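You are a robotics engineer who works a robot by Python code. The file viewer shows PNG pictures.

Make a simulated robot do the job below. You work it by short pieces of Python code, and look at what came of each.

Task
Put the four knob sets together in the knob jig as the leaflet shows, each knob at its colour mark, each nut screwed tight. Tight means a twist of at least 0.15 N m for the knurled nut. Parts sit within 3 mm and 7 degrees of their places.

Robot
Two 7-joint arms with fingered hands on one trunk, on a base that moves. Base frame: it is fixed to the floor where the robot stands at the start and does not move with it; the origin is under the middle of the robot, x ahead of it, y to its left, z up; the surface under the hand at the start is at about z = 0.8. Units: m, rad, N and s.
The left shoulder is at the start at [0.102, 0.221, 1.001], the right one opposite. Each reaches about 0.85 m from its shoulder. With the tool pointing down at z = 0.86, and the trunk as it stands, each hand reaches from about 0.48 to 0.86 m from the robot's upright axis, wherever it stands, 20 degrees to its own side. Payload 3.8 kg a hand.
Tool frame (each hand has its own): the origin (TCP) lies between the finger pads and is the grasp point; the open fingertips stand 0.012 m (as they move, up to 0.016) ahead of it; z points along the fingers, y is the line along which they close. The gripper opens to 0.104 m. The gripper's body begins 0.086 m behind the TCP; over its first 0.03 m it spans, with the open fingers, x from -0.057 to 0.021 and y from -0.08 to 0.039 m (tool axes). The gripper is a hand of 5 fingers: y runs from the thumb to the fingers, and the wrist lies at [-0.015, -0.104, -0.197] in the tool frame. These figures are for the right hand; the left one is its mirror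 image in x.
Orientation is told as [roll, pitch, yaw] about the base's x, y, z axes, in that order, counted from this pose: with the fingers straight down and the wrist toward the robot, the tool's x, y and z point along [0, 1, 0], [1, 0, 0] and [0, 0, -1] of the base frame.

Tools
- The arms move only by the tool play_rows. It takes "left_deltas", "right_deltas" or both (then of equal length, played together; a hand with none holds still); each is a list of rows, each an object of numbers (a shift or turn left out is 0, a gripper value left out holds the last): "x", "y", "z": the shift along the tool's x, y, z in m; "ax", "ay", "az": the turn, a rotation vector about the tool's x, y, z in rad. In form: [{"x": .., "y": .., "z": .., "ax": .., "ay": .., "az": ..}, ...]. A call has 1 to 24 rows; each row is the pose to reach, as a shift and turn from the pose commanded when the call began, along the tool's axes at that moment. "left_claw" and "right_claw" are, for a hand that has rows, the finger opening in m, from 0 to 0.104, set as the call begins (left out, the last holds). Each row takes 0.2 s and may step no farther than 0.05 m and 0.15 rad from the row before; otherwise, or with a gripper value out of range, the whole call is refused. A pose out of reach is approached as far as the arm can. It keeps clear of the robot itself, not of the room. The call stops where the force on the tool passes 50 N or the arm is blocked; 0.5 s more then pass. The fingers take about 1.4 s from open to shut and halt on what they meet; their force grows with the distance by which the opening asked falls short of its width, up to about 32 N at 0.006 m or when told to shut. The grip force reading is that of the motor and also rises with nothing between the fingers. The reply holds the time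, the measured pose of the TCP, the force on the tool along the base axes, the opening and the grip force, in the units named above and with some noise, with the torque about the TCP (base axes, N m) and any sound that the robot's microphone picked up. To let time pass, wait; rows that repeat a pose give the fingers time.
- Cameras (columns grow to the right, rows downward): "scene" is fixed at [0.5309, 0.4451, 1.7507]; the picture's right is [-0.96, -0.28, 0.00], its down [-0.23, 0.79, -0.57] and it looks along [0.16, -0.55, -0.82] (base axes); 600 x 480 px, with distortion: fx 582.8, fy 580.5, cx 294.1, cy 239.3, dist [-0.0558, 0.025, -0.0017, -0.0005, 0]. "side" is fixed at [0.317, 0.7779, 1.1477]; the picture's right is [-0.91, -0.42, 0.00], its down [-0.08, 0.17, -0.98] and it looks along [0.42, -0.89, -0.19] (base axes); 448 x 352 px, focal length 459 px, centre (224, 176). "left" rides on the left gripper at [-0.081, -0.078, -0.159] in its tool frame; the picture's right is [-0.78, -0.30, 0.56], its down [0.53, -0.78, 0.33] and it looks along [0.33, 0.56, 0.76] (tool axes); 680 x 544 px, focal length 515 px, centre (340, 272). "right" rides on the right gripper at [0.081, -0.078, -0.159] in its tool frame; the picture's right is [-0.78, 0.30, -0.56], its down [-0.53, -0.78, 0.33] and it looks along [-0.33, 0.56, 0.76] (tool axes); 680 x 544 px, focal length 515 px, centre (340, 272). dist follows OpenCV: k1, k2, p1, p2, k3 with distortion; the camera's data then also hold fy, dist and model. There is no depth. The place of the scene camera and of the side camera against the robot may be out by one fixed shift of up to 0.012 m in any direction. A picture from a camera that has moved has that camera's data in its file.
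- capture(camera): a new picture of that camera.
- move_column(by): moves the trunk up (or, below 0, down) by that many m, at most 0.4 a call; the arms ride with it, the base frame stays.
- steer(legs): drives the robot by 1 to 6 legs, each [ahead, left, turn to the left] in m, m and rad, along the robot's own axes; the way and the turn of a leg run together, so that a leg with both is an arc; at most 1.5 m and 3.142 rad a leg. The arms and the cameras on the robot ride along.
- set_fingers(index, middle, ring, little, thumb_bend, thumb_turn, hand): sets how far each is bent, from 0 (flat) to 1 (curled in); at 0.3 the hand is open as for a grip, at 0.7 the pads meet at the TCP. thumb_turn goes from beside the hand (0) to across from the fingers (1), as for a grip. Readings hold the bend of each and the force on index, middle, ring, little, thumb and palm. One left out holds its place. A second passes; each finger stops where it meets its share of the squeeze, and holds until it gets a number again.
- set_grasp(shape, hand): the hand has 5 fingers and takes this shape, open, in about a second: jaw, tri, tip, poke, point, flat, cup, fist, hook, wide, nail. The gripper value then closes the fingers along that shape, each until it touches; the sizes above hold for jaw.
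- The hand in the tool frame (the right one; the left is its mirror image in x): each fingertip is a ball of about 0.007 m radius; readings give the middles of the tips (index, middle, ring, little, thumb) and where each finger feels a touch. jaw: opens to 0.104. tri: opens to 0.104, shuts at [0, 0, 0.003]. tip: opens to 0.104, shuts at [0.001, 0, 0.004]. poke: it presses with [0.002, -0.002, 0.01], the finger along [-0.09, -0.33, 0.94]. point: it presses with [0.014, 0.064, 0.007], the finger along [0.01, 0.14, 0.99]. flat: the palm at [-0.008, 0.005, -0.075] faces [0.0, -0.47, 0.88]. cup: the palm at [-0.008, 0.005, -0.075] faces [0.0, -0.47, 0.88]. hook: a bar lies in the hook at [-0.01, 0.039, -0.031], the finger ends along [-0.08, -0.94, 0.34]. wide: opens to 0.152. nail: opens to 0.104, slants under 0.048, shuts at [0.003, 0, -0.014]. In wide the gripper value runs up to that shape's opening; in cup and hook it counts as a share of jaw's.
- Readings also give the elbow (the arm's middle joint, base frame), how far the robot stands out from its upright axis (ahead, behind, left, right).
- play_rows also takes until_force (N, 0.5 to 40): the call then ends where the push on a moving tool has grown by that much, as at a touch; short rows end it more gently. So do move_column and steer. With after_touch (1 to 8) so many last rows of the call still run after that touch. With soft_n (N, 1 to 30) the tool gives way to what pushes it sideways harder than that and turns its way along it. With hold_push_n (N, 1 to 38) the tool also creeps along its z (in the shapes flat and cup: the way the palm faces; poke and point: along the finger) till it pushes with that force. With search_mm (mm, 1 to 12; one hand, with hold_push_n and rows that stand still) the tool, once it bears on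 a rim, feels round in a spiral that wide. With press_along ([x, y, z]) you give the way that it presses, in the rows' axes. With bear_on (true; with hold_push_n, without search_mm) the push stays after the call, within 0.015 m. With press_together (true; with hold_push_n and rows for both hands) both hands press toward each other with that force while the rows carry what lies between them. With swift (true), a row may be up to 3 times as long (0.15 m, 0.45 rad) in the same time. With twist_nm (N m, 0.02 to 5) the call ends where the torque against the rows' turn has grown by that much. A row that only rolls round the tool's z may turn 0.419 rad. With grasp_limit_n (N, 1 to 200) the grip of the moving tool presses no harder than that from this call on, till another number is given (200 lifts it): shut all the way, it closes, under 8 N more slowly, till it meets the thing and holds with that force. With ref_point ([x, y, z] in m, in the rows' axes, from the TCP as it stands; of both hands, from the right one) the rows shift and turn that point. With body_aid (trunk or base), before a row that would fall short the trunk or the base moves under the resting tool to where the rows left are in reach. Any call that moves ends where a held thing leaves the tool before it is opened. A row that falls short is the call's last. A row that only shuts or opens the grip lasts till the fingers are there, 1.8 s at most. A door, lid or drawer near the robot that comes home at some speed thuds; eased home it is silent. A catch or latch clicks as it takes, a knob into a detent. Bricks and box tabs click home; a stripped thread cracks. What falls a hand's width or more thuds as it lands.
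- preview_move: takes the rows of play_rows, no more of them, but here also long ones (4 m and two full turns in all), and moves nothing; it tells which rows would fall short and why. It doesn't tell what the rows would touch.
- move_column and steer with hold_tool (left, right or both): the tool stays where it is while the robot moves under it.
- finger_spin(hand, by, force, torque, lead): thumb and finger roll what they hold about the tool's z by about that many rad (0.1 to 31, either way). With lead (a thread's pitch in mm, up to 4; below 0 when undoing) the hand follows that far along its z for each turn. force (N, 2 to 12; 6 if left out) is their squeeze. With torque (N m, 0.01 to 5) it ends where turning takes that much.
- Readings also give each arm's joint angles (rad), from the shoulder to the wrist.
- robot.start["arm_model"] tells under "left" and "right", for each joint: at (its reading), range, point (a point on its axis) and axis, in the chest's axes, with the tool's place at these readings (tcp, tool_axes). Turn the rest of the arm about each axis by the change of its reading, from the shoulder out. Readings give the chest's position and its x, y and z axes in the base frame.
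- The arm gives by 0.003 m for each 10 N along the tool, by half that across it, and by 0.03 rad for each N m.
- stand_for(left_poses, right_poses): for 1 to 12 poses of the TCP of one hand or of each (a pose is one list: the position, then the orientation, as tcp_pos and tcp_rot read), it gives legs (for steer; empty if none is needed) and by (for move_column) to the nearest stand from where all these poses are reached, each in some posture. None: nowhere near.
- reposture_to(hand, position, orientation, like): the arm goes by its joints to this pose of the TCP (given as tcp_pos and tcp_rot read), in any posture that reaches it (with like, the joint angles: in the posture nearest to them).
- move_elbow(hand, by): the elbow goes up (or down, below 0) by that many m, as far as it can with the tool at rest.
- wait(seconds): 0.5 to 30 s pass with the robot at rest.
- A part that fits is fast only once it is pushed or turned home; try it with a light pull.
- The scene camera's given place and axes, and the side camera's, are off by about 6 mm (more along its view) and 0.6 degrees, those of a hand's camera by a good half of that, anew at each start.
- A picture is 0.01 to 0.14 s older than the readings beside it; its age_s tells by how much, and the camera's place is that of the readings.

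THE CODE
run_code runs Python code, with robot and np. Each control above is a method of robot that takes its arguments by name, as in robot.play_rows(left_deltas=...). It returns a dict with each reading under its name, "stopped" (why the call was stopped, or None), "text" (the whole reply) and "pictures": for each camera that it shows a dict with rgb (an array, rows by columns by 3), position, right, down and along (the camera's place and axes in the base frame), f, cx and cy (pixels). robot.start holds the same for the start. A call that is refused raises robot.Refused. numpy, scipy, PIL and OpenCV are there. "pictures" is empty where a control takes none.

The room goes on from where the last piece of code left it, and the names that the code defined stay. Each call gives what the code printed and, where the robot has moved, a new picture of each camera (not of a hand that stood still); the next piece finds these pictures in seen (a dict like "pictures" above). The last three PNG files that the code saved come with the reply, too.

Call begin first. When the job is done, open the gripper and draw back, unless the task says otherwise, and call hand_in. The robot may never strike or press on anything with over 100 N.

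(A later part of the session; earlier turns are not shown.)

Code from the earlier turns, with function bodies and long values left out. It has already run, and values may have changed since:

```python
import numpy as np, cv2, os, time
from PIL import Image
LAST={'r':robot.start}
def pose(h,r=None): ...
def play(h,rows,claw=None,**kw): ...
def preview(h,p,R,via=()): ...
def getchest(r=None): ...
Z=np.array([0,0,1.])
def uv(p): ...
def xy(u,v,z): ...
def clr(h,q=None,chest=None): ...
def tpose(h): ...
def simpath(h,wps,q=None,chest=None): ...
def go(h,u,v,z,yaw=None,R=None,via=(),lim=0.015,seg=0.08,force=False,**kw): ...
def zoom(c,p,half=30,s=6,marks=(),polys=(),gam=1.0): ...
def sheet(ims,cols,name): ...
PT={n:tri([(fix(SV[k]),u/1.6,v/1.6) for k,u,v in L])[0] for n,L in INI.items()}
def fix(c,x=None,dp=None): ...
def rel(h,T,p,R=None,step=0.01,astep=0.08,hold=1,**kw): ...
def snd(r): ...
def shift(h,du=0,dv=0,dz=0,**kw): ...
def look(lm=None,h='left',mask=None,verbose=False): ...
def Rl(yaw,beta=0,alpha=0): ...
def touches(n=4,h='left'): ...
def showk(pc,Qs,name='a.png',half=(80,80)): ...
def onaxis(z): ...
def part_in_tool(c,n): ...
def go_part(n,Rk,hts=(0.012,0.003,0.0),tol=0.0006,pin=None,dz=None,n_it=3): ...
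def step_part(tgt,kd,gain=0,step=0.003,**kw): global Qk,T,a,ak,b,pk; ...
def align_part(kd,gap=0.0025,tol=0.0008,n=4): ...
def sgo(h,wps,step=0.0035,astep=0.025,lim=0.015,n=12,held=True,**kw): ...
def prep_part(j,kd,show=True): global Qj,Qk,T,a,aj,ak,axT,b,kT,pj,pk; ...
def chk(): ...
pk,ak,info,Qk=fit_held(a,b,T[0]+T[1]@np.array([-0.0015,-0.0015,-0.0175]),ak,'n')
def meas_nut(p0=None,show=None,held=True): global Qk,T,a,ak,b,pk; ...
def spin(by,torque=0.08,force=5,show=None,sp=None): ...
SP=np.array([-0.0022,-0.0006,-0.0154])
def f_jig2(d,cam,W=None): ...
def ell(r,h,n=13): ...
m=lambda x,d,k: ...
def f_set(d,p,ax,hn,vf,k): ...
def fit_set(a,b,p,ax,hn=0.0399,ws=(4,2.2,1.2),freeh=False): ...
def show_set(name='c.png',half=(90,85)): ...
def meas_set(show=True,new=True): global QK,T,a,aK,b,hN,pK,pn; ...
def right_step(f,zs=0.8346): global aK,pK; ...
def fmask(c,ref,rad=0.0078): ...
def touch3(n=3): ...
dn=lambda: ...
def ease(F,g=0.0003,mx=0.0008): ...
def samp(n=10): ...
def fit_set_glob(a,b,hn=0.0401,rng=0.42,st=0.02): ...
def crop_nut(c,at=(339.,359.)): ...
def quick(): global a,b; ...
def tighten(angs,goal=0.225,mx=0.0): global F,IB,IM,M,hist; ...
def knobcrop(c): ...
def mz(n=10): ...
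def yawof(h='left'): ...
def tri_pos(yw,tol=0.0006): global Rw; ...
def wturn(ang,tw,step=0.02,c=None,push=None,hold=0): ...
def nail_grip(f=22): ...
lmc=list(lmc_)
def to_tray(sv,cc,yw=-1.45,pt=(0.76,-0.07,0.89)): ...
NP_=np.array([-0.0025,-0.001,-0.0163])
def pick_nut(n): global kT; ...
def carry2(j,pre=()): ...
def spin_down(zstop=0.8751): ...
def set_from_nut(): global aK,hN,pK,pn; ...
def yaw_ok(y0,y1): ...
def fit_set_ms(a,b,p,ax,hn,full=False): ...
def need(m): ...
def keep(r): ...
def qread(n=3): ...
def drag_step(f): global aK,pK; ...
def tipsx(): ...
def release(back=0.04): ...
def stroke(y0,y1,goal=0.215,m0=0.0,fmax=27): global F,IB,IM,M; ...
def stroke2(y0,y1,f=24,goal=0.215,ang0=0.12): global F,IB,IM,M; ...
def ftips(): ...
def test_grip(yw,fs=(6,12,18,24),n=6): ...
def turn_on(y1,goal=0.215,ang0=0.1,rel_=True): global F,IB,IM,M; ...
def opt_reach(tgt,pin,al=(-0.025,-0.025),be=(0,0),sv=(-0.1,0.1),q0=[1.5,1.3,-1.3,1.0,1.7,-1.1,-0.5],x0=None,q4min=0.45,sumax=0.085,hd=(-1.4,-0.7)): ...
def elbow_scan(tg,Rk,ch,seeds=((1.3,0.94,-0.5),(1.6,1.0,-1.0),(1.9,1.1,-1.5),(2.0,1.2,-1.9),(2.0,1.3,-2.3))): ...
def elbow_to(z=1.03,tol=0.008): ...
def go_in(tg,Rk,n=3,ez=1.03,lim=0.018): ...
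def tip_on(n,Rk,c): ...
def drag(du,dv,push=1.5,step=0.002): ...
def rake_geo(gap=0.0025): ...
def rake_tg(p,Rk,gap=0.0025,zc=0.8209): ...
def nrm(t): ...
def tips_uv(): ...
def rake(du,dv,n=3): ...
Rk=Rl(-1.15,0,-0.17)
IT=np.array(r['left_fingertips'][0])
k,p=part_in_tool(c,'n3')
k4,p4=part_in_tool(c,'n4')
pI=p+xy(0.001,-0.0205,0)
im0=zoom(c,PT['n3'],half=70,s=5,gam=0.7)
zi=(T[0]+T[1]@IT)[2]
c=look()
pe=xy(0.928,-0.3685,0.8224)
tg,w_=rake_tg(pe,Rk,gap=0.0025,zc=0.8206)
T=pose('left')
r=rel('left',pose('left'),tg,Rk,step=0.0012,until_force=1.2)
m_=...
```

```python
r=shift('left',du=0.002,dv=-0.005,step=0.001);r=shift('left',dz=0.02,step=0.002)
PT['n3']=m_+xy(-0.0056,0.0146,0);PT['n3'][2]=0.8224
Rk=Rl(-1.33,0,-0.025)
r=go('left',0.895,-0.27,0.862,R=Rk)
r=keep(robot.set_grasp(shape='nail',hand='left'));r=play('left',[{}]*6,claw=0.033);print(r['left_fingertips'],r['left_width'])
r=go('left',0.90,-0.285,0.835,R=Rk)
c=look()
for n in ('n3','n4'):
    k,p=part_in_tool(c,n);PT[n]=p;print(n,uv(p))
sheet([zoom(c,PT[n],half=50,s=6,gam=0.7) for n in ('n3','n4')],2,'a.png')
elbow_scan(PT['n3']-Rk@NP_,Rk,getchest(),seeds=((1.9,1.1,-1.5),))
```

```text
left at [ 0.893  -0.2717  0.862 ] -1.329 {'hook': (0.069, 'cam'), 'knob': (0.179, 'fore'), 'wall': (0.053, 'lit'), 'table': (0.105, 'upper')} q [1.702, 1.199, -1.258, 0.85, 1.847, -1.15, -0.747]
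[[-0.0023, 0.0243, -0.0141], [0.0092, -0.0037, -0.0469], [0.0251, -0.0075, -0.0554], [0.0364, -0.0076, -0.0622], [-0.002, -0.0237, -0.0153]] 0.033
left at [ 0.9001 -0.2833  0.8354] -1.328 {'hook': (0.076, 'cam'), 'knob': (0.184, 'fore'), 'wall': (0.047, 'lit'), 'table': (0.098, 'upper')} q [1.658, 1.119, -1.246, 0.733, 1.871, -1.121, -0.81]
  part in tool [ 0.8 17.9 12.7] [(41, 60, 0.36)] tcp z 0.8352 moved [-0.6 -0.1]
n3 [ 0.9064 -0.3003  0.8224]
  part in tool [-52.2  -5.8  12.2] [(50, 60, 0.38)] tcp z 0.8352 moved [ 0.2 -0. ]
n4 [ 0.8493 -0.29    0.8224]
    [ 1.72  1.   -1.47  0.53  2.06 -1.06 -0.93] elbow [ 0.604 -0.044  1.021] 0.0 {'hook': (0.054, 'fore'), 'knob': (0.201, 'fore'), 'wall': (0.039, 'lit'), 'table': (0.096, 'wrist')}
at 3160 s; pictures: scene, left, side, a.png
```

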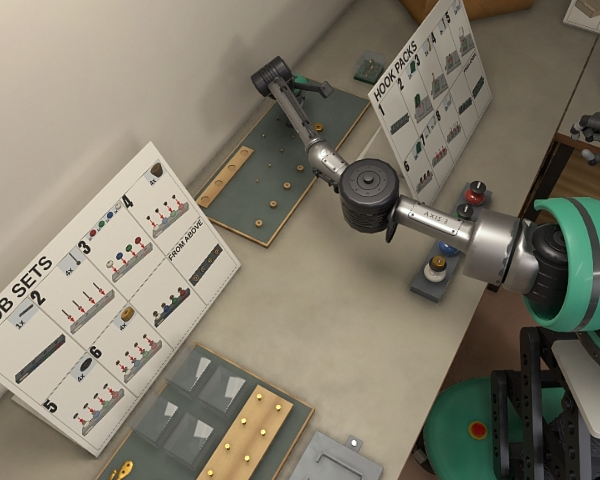

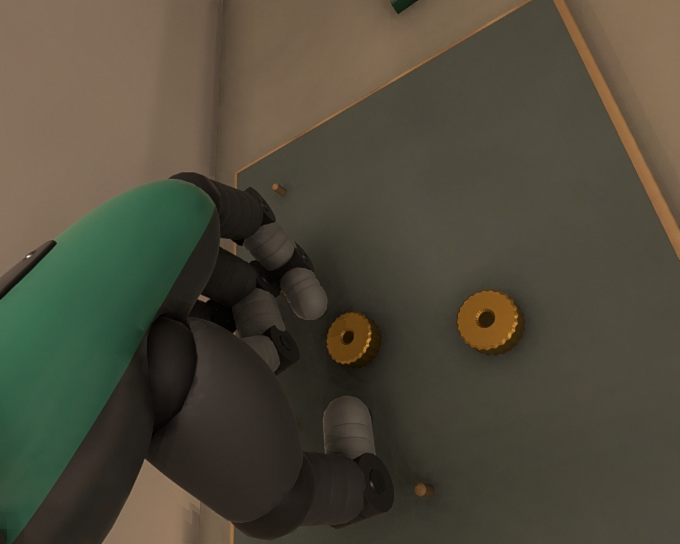

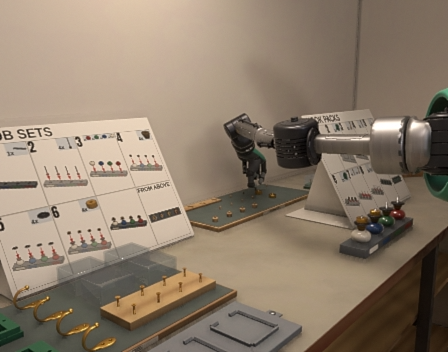

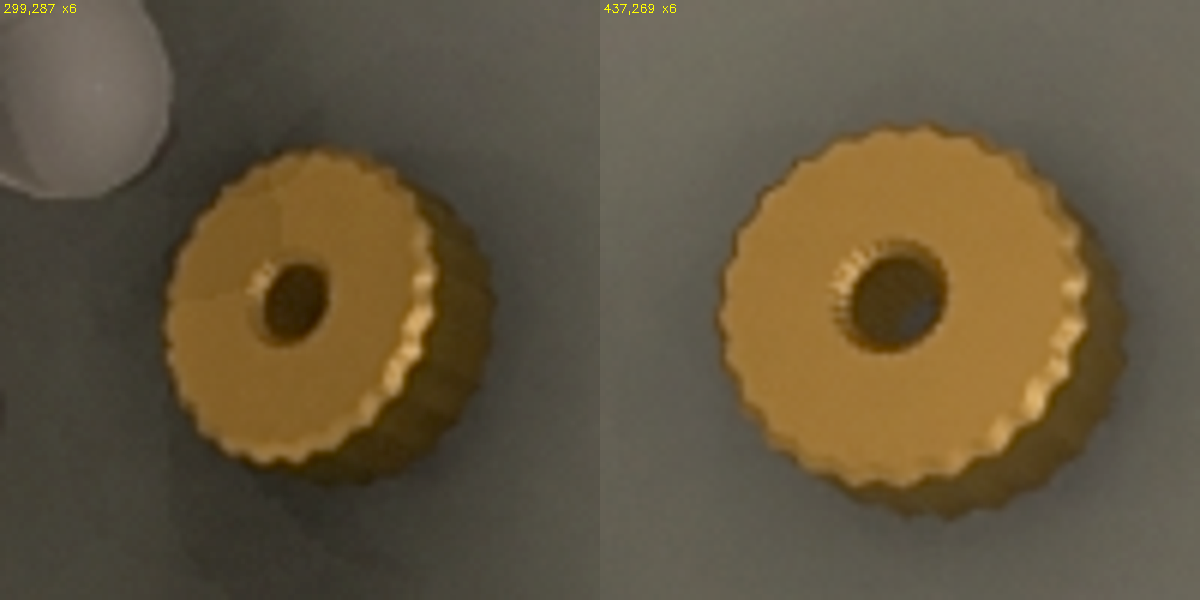

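```python
Rk=Rl(-1.25,0,-0.025)
ok,c,p=go_part('n3',Rk,hts=(0.016,0.004),pin=NP_,dz=0.0012);print(ok,LAST['r']['left_joint angles'],clr('left'))
Image.fromarray(zoom(c,p,half=80,s=5,gam=0.7)).save('a.png')
```

```text
part in tool [ 0.8 18.  12.7] [(41, 60, 0.36)] tcp z 0.8352 moved [-0.1 -0.2]
  part in tool [-2.8 -0.5  1.7] [(42, 60, 0.39)] tcp z 0.8252 moved [ 0.1 -0.1]
  part in tool [ -2.8  -1.6 -11.8] [(44, 60, 0.39)] tcp z 0.8104 moved [-0.1 -0.3]
  part in tool [ -2.8  -0.8 -14.6] [(40, 60, 0.47)] tcp z 0.8076 moved [-0.  -0.4]
True [1.651, 1.051, -1.325, 0.66, 1.895, -1.018, -0.763] {'hook': (0.058, 'fore'), 'knob': (0.196, 'fore'), 'wall': (0.04, 'lit'), 'table': (0.09, 'upper')}
at 3166 s; pictures: scene, left, side, a.png
```

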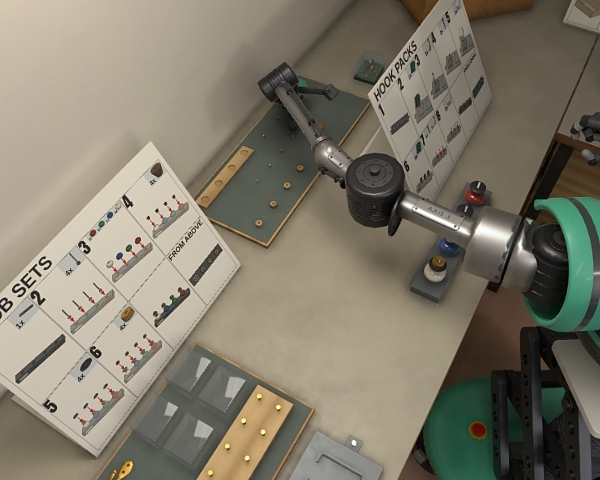

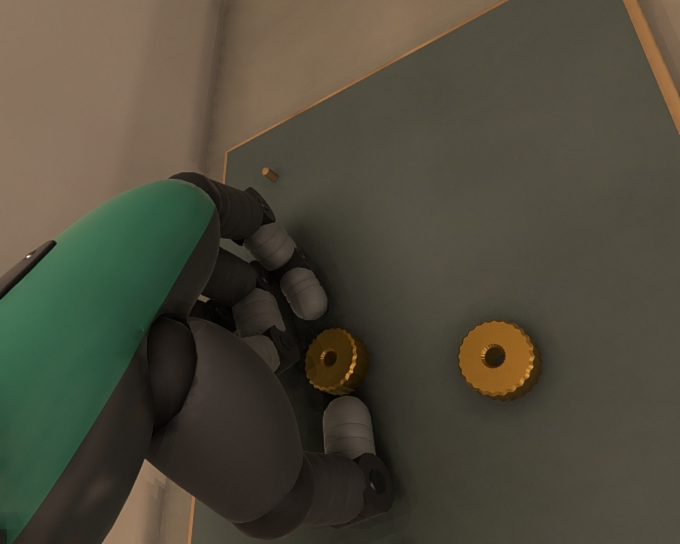

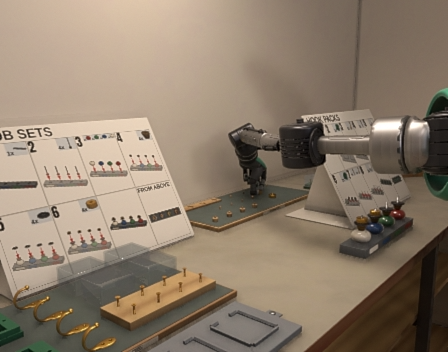

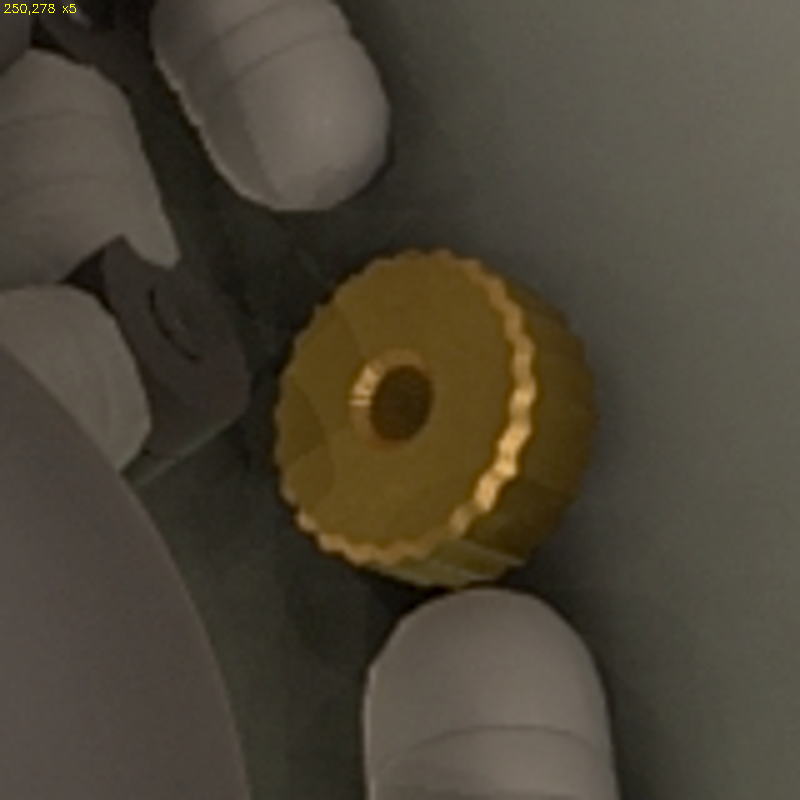

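```python
ok=pick_nut('n3');print(ok,lmc)
```

```text
left t 3168.3 p [0.8069, -0.515, 0.8057] rot [0.002, -0.023, -1.493] F [-0.2, 0.0, 3.8] M [0.08, 0.0, -0.04] w 0.0342 gf 0.0 stop None
no landmarks
  part in tool [ -1.5  -0.9 -16.9] [(37, 60, 0.47)] tcp z 0.8058 moved [ 0.3 -1.8]
left t 3170.7 p [0.8075, -0.5138, 0.8057] rot [-0.001, -0.027, -1.494] F [-0.3, 0.8, 2.2] M [0.02, 0.01, 0.02] w 0.017 gf 4.7 stop None
  touch [[-2.2, 9.4, -13.0], [-1.9, -10.8, -13.8]] ff 5.4 5.4 w 0.0169 tips [[-2.9, 14.8, -14.0], [-3.3, -17.5, -15.6]] F [-0.05 -0.01 -0.16] z 0.8109
True ['n4']
at 3174 s; pictures: scene, left, side, a.png
```

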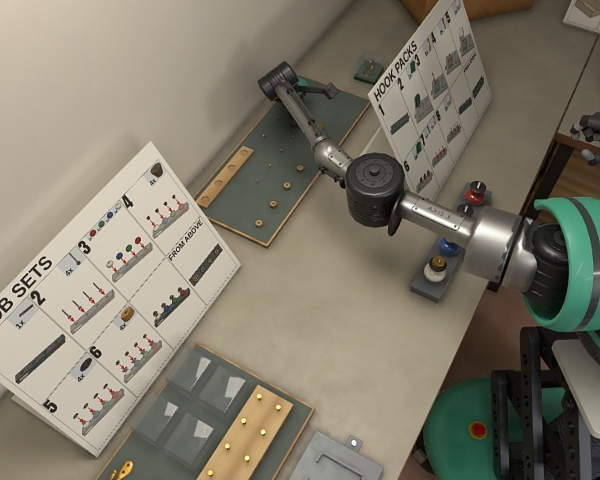

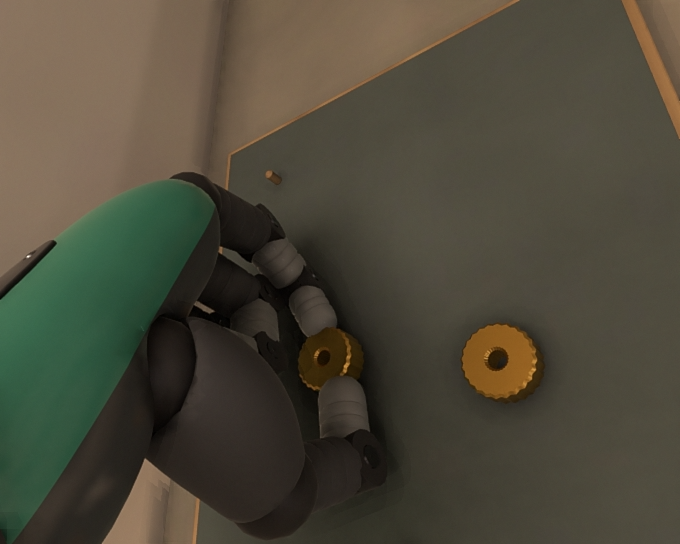

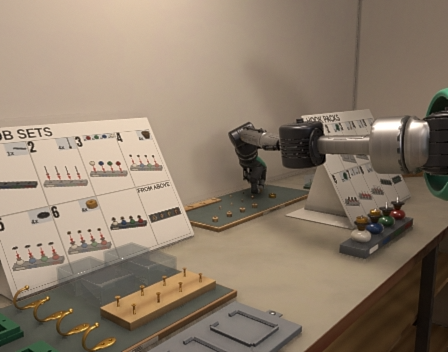

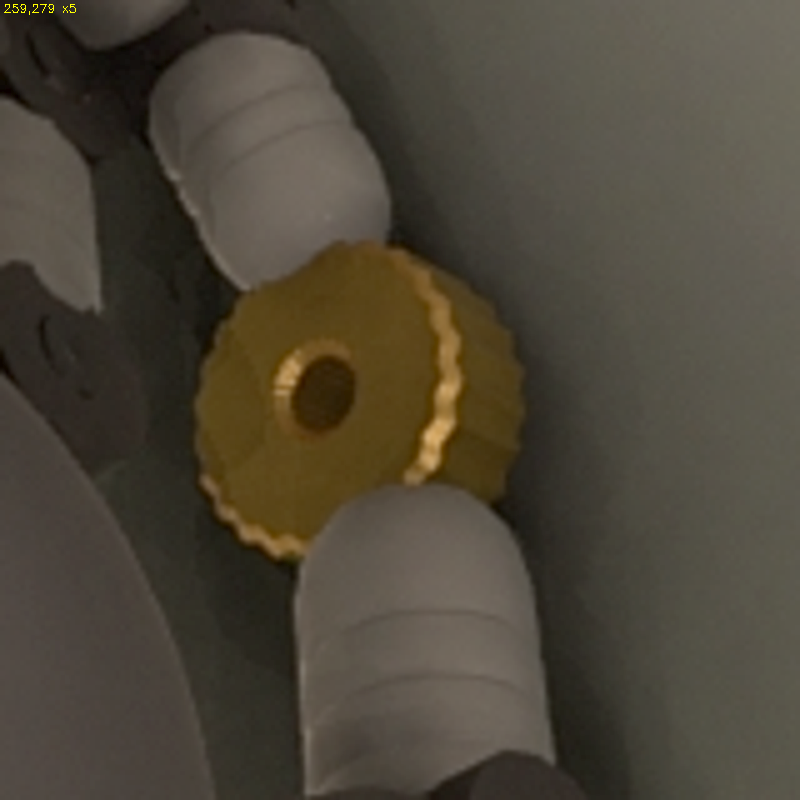

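```python
c0=look();keep(robot.wait(seconds=6));m,F=touches(4);c1=look()
A=c0['rgb'][330:390,300:362].astype(np.float32).mean(2);B=c1['rgb'][330:390,300:362].astype(np.float32).mean(2)
print(cv2.phaseCorrelate(A,B))
sheet([zoom(k,np.array([330.,359.]),half=50,s=7,gam=0.7) for k in (c0,c1)],2,'a.png')
```

```text
touch [[-1.8, 9.2, -13.1], [-0.9, -12.0, -13.2]] ff 5.9 5.9 w 0.0167 tips [[-3.6, 13.8, -13.8], [-2.2, -18.4, -15.1]] F [-0.07 -0.32 -0.32] z 0.8108
((0.1062926088190892, -0.2861096941113068), 1.0580100001146395)
at 3183 s; pictures: scene, side, a.png
```

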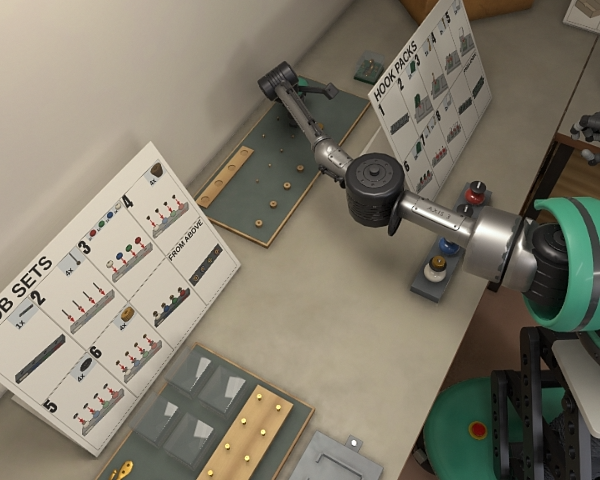

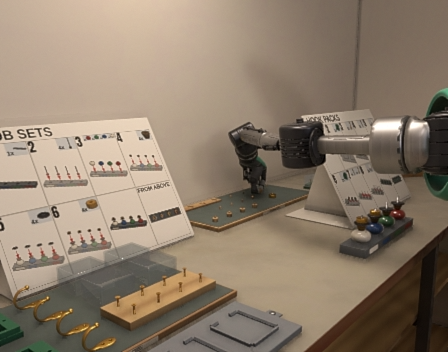

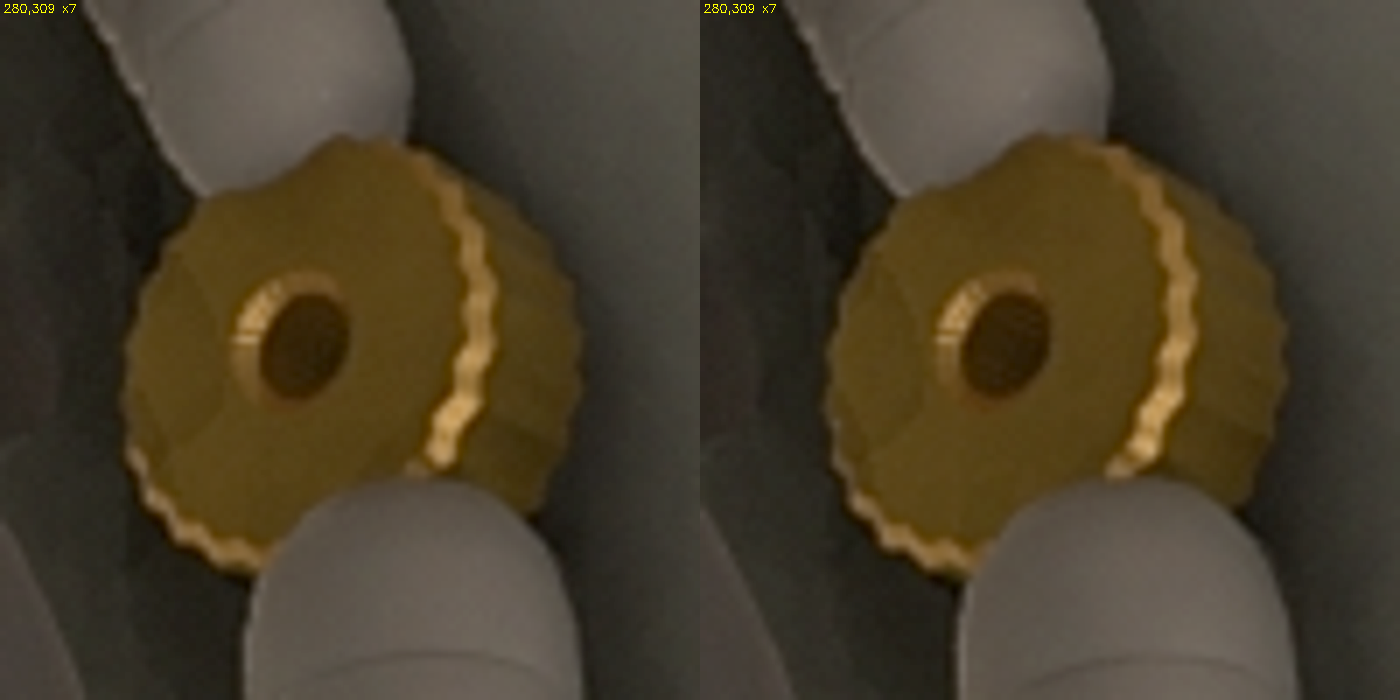

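```python
u_,v_,_z=tpose('left')[0]
sgo('left',[((u_,v_+0.005,0.838),Rk)],step=0.002)
sgo('left',[((0.88,-0.22,0.838),Rl(-1.4,0,-0.025))],step=0.003);elbow_to(1.03)
sgo('left',[((0.85,-0.15,0.838),Rl(-1.45,0,-0.025))],step=0.003);touches(1)
print(simpath('left',[(xy(0.75,-0.065,0.838),Rl(-1.4,0,-0.025)),(xy(0.68,-0.04,0.838),Rl(-1.35,0,-0.025))]))
```

```text
left at [ 0.9094 -0.2971  0.839 ] -1.248 (0.064, 'fore') q [1.703, 1.079, -1.309, 0.696, 1.847, -1.072, -0.723] ff 5.8 w [0.0167, 0.0162]
left at [ 0.8778 -0.2196  0.8368] -1.4 (0.061, 'cam') q [1.571, 1.377, -1.246, 1.021, 1.981, -1.114, -0.855] ff 6.5 w [0.0162, 0.0162, 0.0162]
left at [ 0.8492 -0.1493  0.8373] -1.451 (0.091, 'cam') q [1.477, 1.625, -1.258, 1.237, 2.149, -1.087, -0.963] ff 5.1 w [0.0162, 0.0151, 0.0151]
  touch [[-1.8, 9.2, -13.3], [-1.8, -10.9, -14.1]] ff 5.1 5.3 w 0.0151 tips [[-3.2, 14.6, -13.1], [-2.6, -17.3, -14.7]] F [-0.1  -0.06  0.31] z 0.8372
(array([ 1.4801,  2.3715, -1.4601,  2.0753,  2.2552, -0.8211, -0.8951]), {'hook': (0.083, 'idx'), 'knob': (0.077, 'wrist'), 'wall': (0.114, 'lit'), 'table': (0.125, 'wrist')}, np.float64(5.451387593305347e-08))
at 3199 s; pictures: scene, left, side
```

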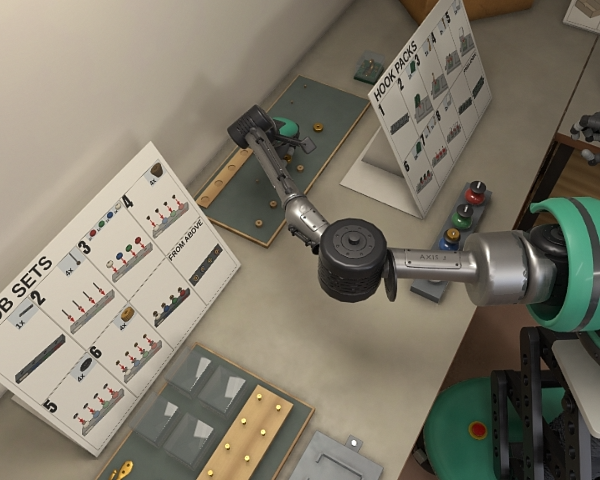

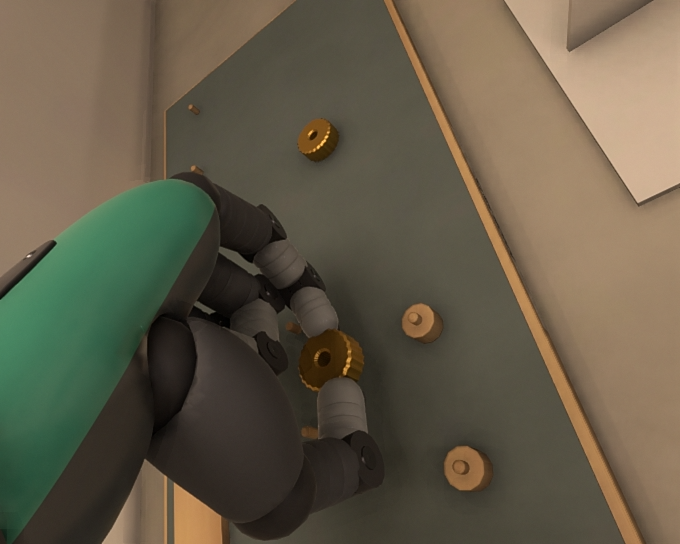

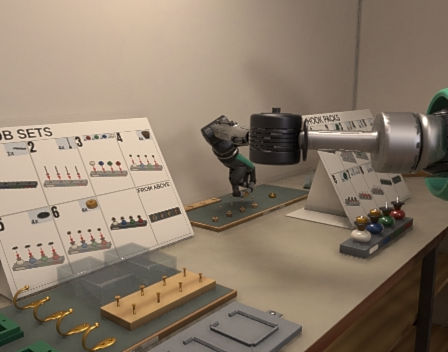

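```python
carry2('j3')
JJ='j3';print(LAST['r']['left_joint angles'],clr('left'))
```

```text
left at [ 0.679  -0.0387  0.8374] -1.355 (0.093, 'idx') q [1.545, 2.372, -1.482, 2.079, 2.206, -0.857, -0.867] ff 6.2 w [0.0151, 0.0151, 0.0151, 0.015]
col 0.12 None
stand [-0.0019  0.0792 -1.0329] None [0.506, 0.356, 0.627, 0.507] None
col 0.14 None
  touch [[-2.1, 8.6, -12.0], [-2.0, -11.6, -15.5]] ff 5.6 5.7 w 0.0161 tips [[-2.7, 14.3, -13.6], [-2.6, -17.3, -14.7]] F [ 0.14  0.36 -0.37] z 0.8372
left at [ 0.4739 -0.1917  0.8892] -1.298 (0.074, 'lit') q [1.367, 1.433, -1.484, 2.147, 1.014, -0.813, 0.646] ff 5.9 w [0.0161, 0.0161, 0.0162, 0.0158, 0.0158, 0.0158]
  touch [[-2.6, 10.2, -12.6], [-2.0, -11.3, -14.1]] ff 5.8 5.9 w 0.0158 tips [[-2.5, 15.1, -12.5], [-1.7, -16.8, -14.3]] F [-0.18 -0.06 -0.16] z 0.8895
right at [ 0.3599 -0.2773  0.8865] 0.149 {'hook': (0.188, 'tip'), 'knob': (0.56, 'tip'), 'wall': (0.632, 'tip'), 'table': (0.195, 'wrist')} q [0.614, 0.415, -0.913, 1.651, 1.92, -0.337, -1.278]
[1.367, 1.435, -1.484, 2.149, 1.014, -0.813, 0.646] {'hook': (0.074, 'lit'), 'knob': (0.361, 'elbow'), 'wall': (0.453, 'elbow'), 'table': (0.151, 'wrist')}
at 3248 s; pictures: scene, right, left, side
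```

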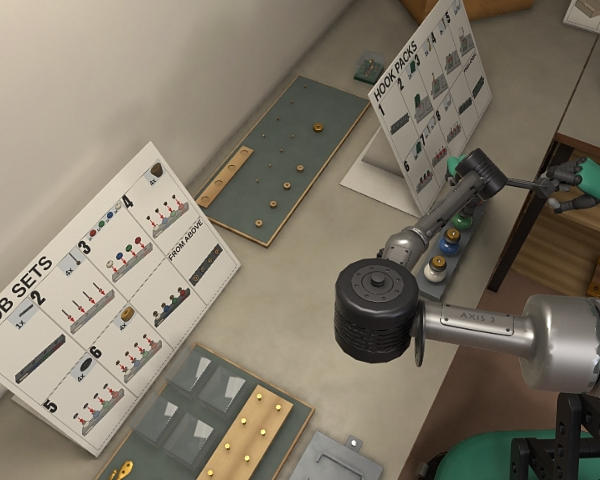

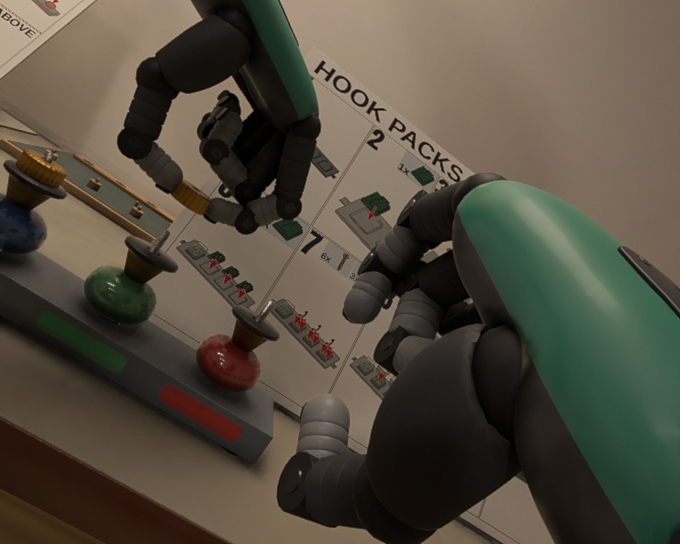

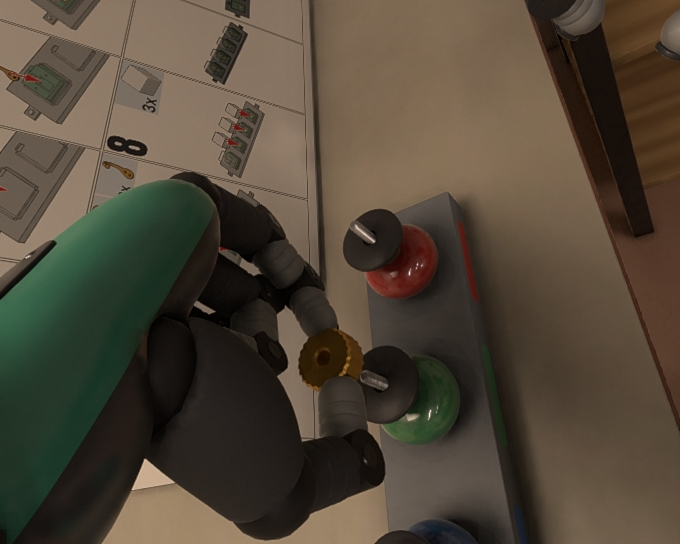

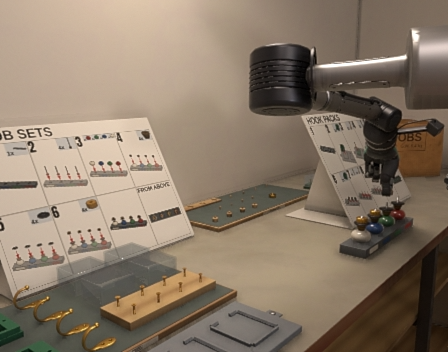

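```python
prep_part('j3','n',show=True)
```

```text
reg left [ 0.5  0.5  0.4 -0.3 -1.  -0.3] [(63, 156, 0.19)]
  reg right [0.  0.2 1.8 1.6 0.5 0.2] [(109, 172, 0.37)]
part [ 0.473  -0.1907  0.9064] [-0.045 -0.041  0.998] [(41, 62, 0.35), (28, 44, 0.16), 0.0] [ -1.6   0.1 -17.1]
rod tip [ 0.4742 -0.19    0.8769] [0.    0.001 1.   ] [(20, 24, 0.34), (23, 24, 0.14)]
every row is in reach [1.367, 1.435, -1.484, 2.149, 1.014, -0.813, 0.646]
at 3248 s; pictures: scene, side, a.png
```

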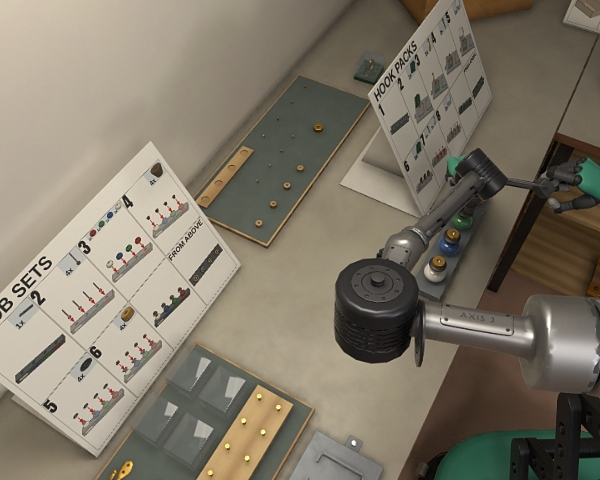

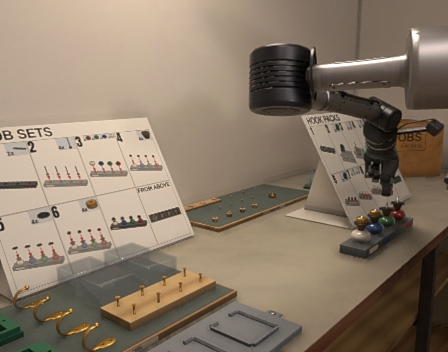

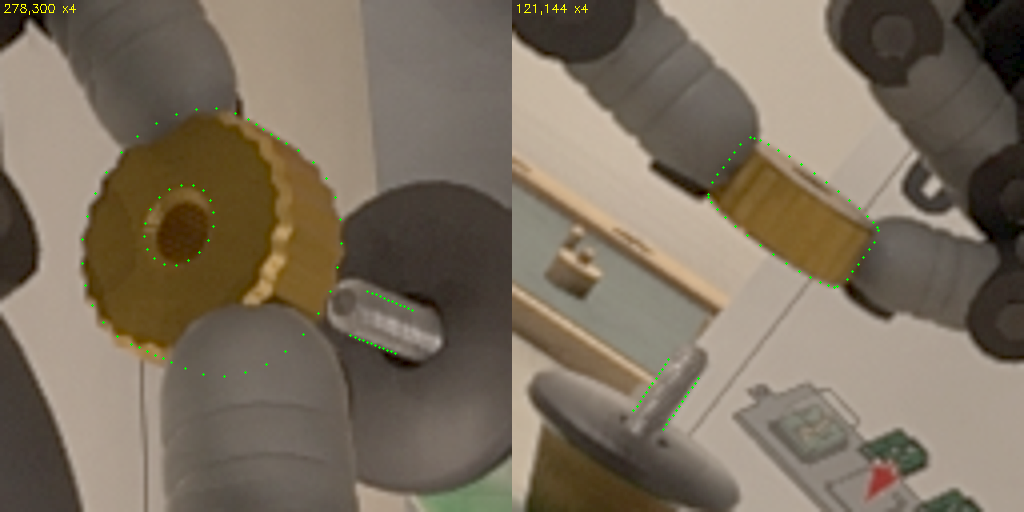

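```python
ok=align_part('n',gap=0.003,tol=0.0006);print(ok)
if ok:
    for z in (0.8855,0.882,0.8792,0.877):
        r=step_part(onaxis(z),'n',step=0.0005,until_force=1.5)
        if r['stopped']:break
showk(pk-Z*0.006,(Qk,),half=(60,60))
```

```text
F [0.2, -0.3, -0.9] bottom-axis [ 0.2 -1.2] top z 0.89 axis [0.006 0.006] [(36, 62, 0.28), (27, 44, 0.2), 0.0] in tool [ -1.4   0.2 -16.7]
  F [-0.3, -0.1, -1.2] bottom-axis [0.1 1.2] top z 0.8894 axis [ 0.003 -0.01 ] [(36, 62, 0.27), (27, 44, 0.2), 0.0] in tool [ -1.4   0.5 -16.5]
  F [0.4, 0.2, -0.4] bottom-axis [-0.5 -0.5] top z 0.8902 axis [ 0.013 -0.013] [(37, 62, 0.34), (29, 44, 0.25), 0.0] in tool [ -1.3   0.4 -16.6]
  F [-0.2, -0.7, -0.4] bottom-axis [-0.4 -0.4] top z 0.8902 axis [ 0.018 -0.012] [(37, 62, 0.3), (28, 44, 0.3), 0.0] in tool [ -1.3   0.3 -16.6]
True
  F [-0.1, 0.6, 0.1] bottom-axis [-0.   0.3] top z 0.8853 axis [0.009 0.003] [(37, 62, 0.37), (26, 44, 0.29), 0.0] in tool [ -1.5   0.2 -16.9]
  F [-0.9, -0.2, 0.3] bottom-axis [0.8 0.3] top z 0.8824 axis [ 0.008 -0.011] [(40, 62, 0.48), (27, 44, 0.17), 0.0] in tool [ -1.3  -0.2 -17.2]
  F [-0.3, -1.1, -0.8] bottom-axis [-1.  -0.1] top z 0.8782 axis [ 0.017 -0.012] [(39, 62, 0.39), (27, 44, 0.24), 0.0] in tool [ -1.3   0.4 -16.5]
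  F [0.6, -0.2, 0.2] bottom-axis [ 0.1 -0. ] top z 0.8779 axis [ 0.01  -0.006] [(36, 62, 0.3), (27, 44, 0.24), 0.0] in tool [ -1.4   0.4 -16.6]
at 3263 s; pictures: scene, left, side, a.png
```

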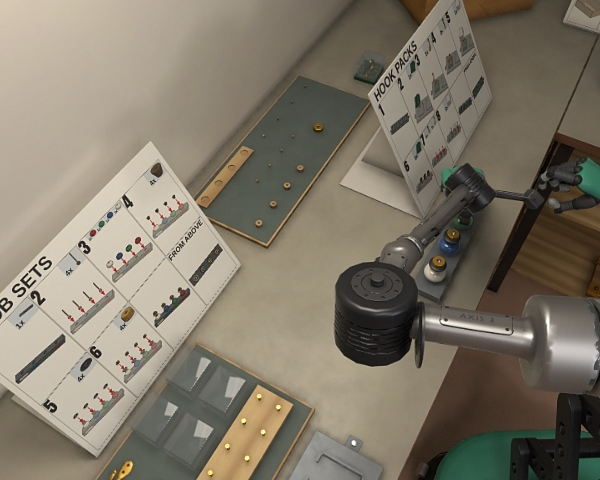

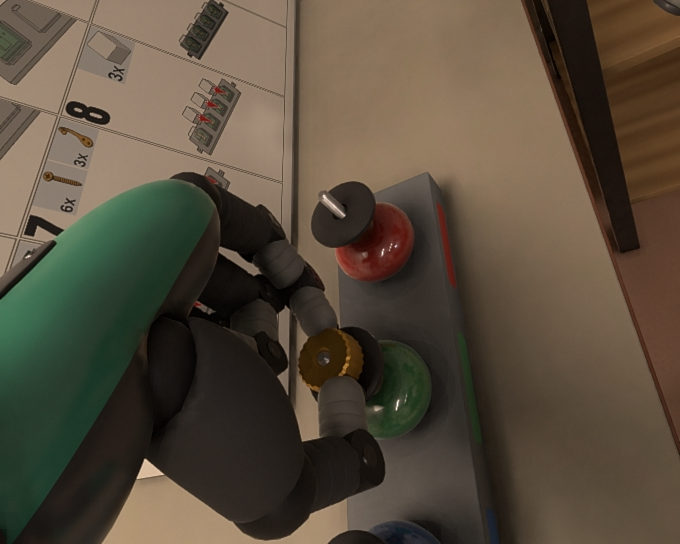

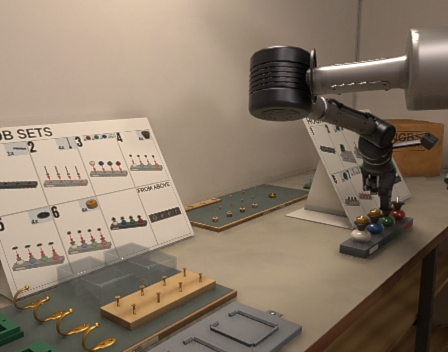

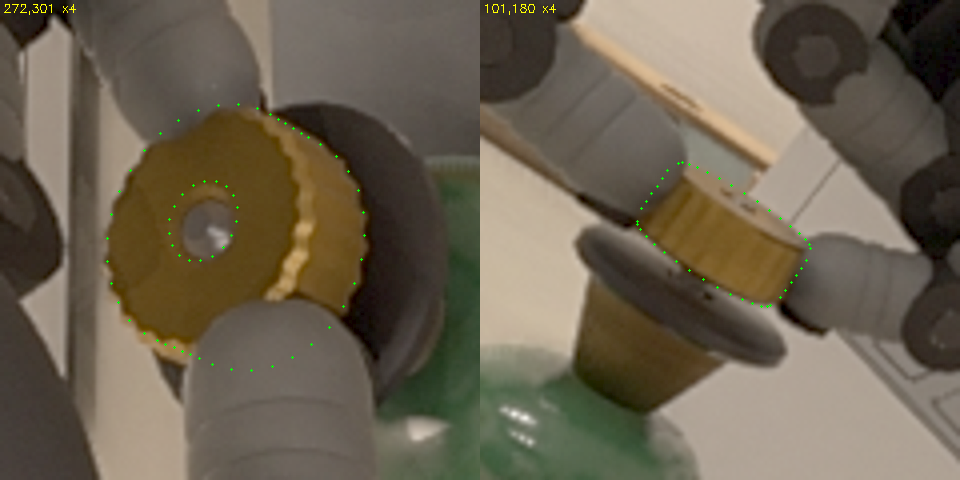

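```python
r=play('left',[{}]*4,claw=0.029);snd(r)
meas_nut();print(SP)
r=spin(7,show='a.png')
```

```text
nut [-0.9  0.1] top z 0.8781 axis [-0.012 -0.007] [(37, 44, 0.33), (42, 44, 0.24)] in tool [ -2.9  -0.1 -17.1]
[-0.0022 -0.0006 -0.0154]
  ['fingers rolled: 6.999', 'strokes: 14'] None F [-0.1, 0.4, 0.4] M [-0.05, -0.02, -0.03] dz 0.0008 w 0.022
  nut [-0.9 -0.3] top z 0.877 axis [ 0.013 -0.006] [(34, 44, 0.33), (42, 44, 0.16)] in tool [ -2.3  -0.3 -15.8]
at 3297 s; pictures: scene, left, side, a.png
```

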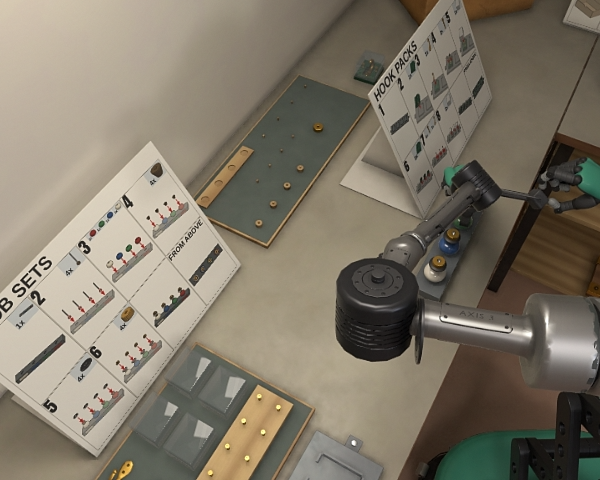

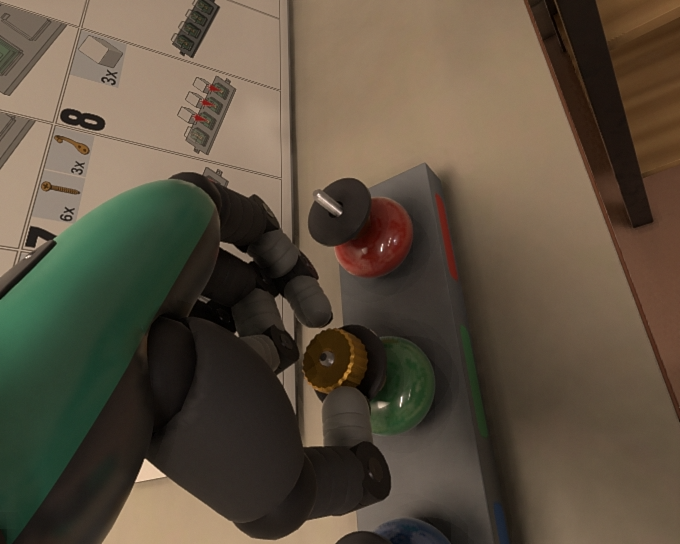

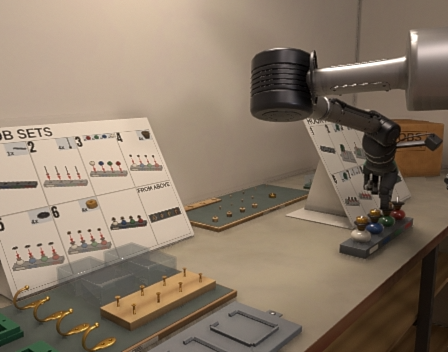

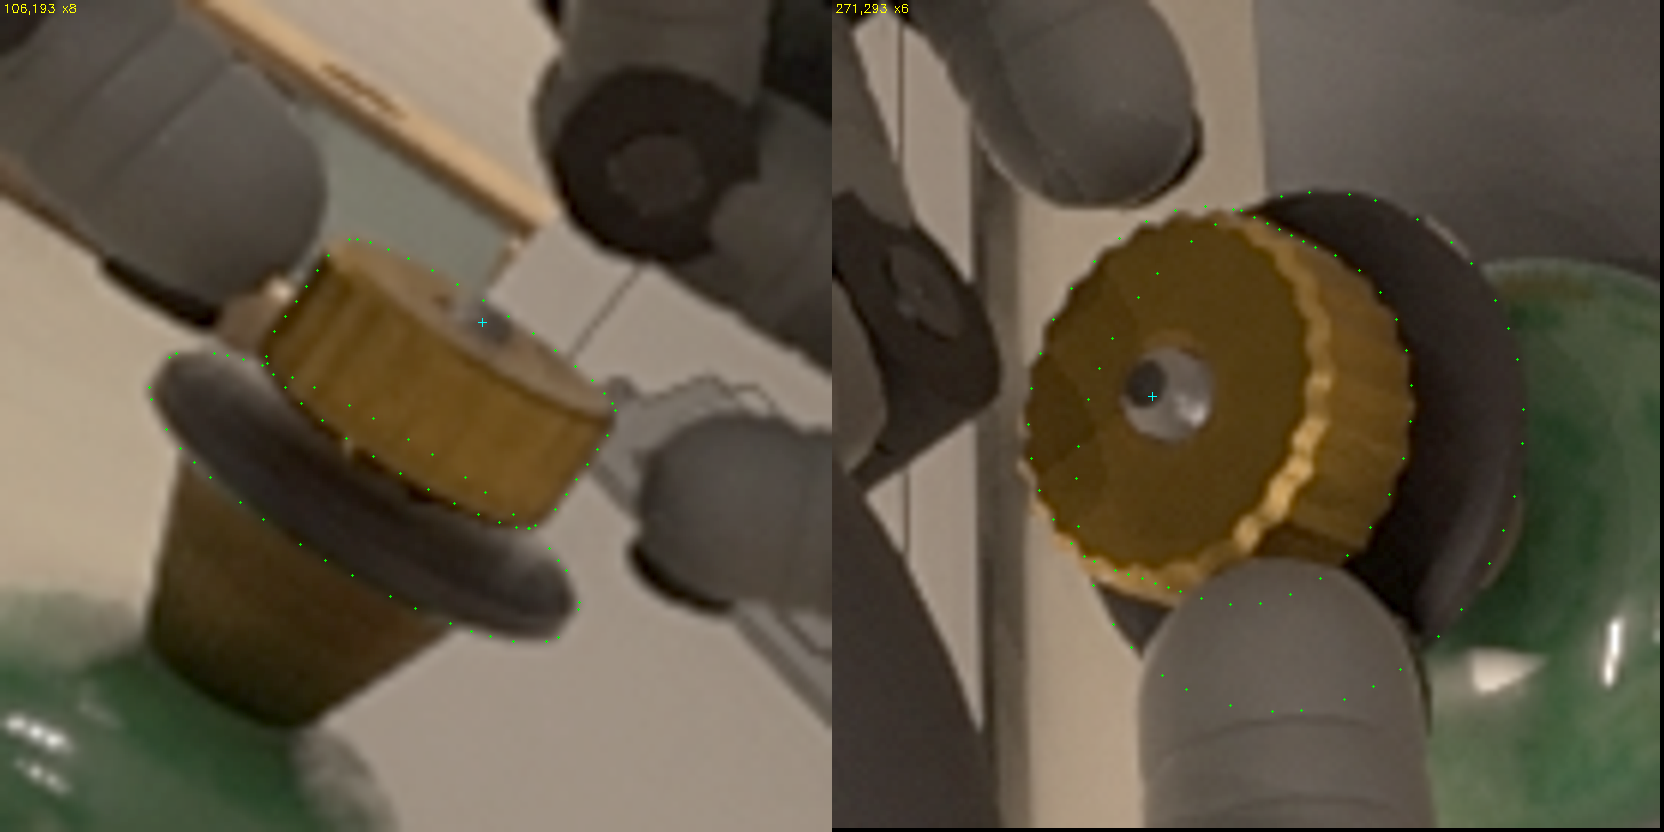

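```python
spin_down()
```

```text
['fingers rolled: 5.969', 'strokes: 11'] None F [0.3, 0.5, 0.2] M [0.01, -0.01, 0.01] dz -0.0018 w 0.0241
  nut [-0.9 -0.2] top z 0.8759 axis [0.007 0.006] [(32, 44, 0.33), (40, 44, 0.15)] in tool [ -2.2  -0.6 -15. ]
  ['fingers rolled: 5.864', 'strokes: 12'] None F [-0.4, 0.4, -0.1] M [-0.04, -0.01, -0.01] dz -0.0006 w 0.0251
  nut [-0.8 -0.1] top z 0.8749 axis [ 0.018 -0.002] [(33, 44, 0.23), (44, 44, 0.16)] in tool [ -2.2  -0.3 -14.8]
at 3350 s; pictures: scene, side, a.png
```

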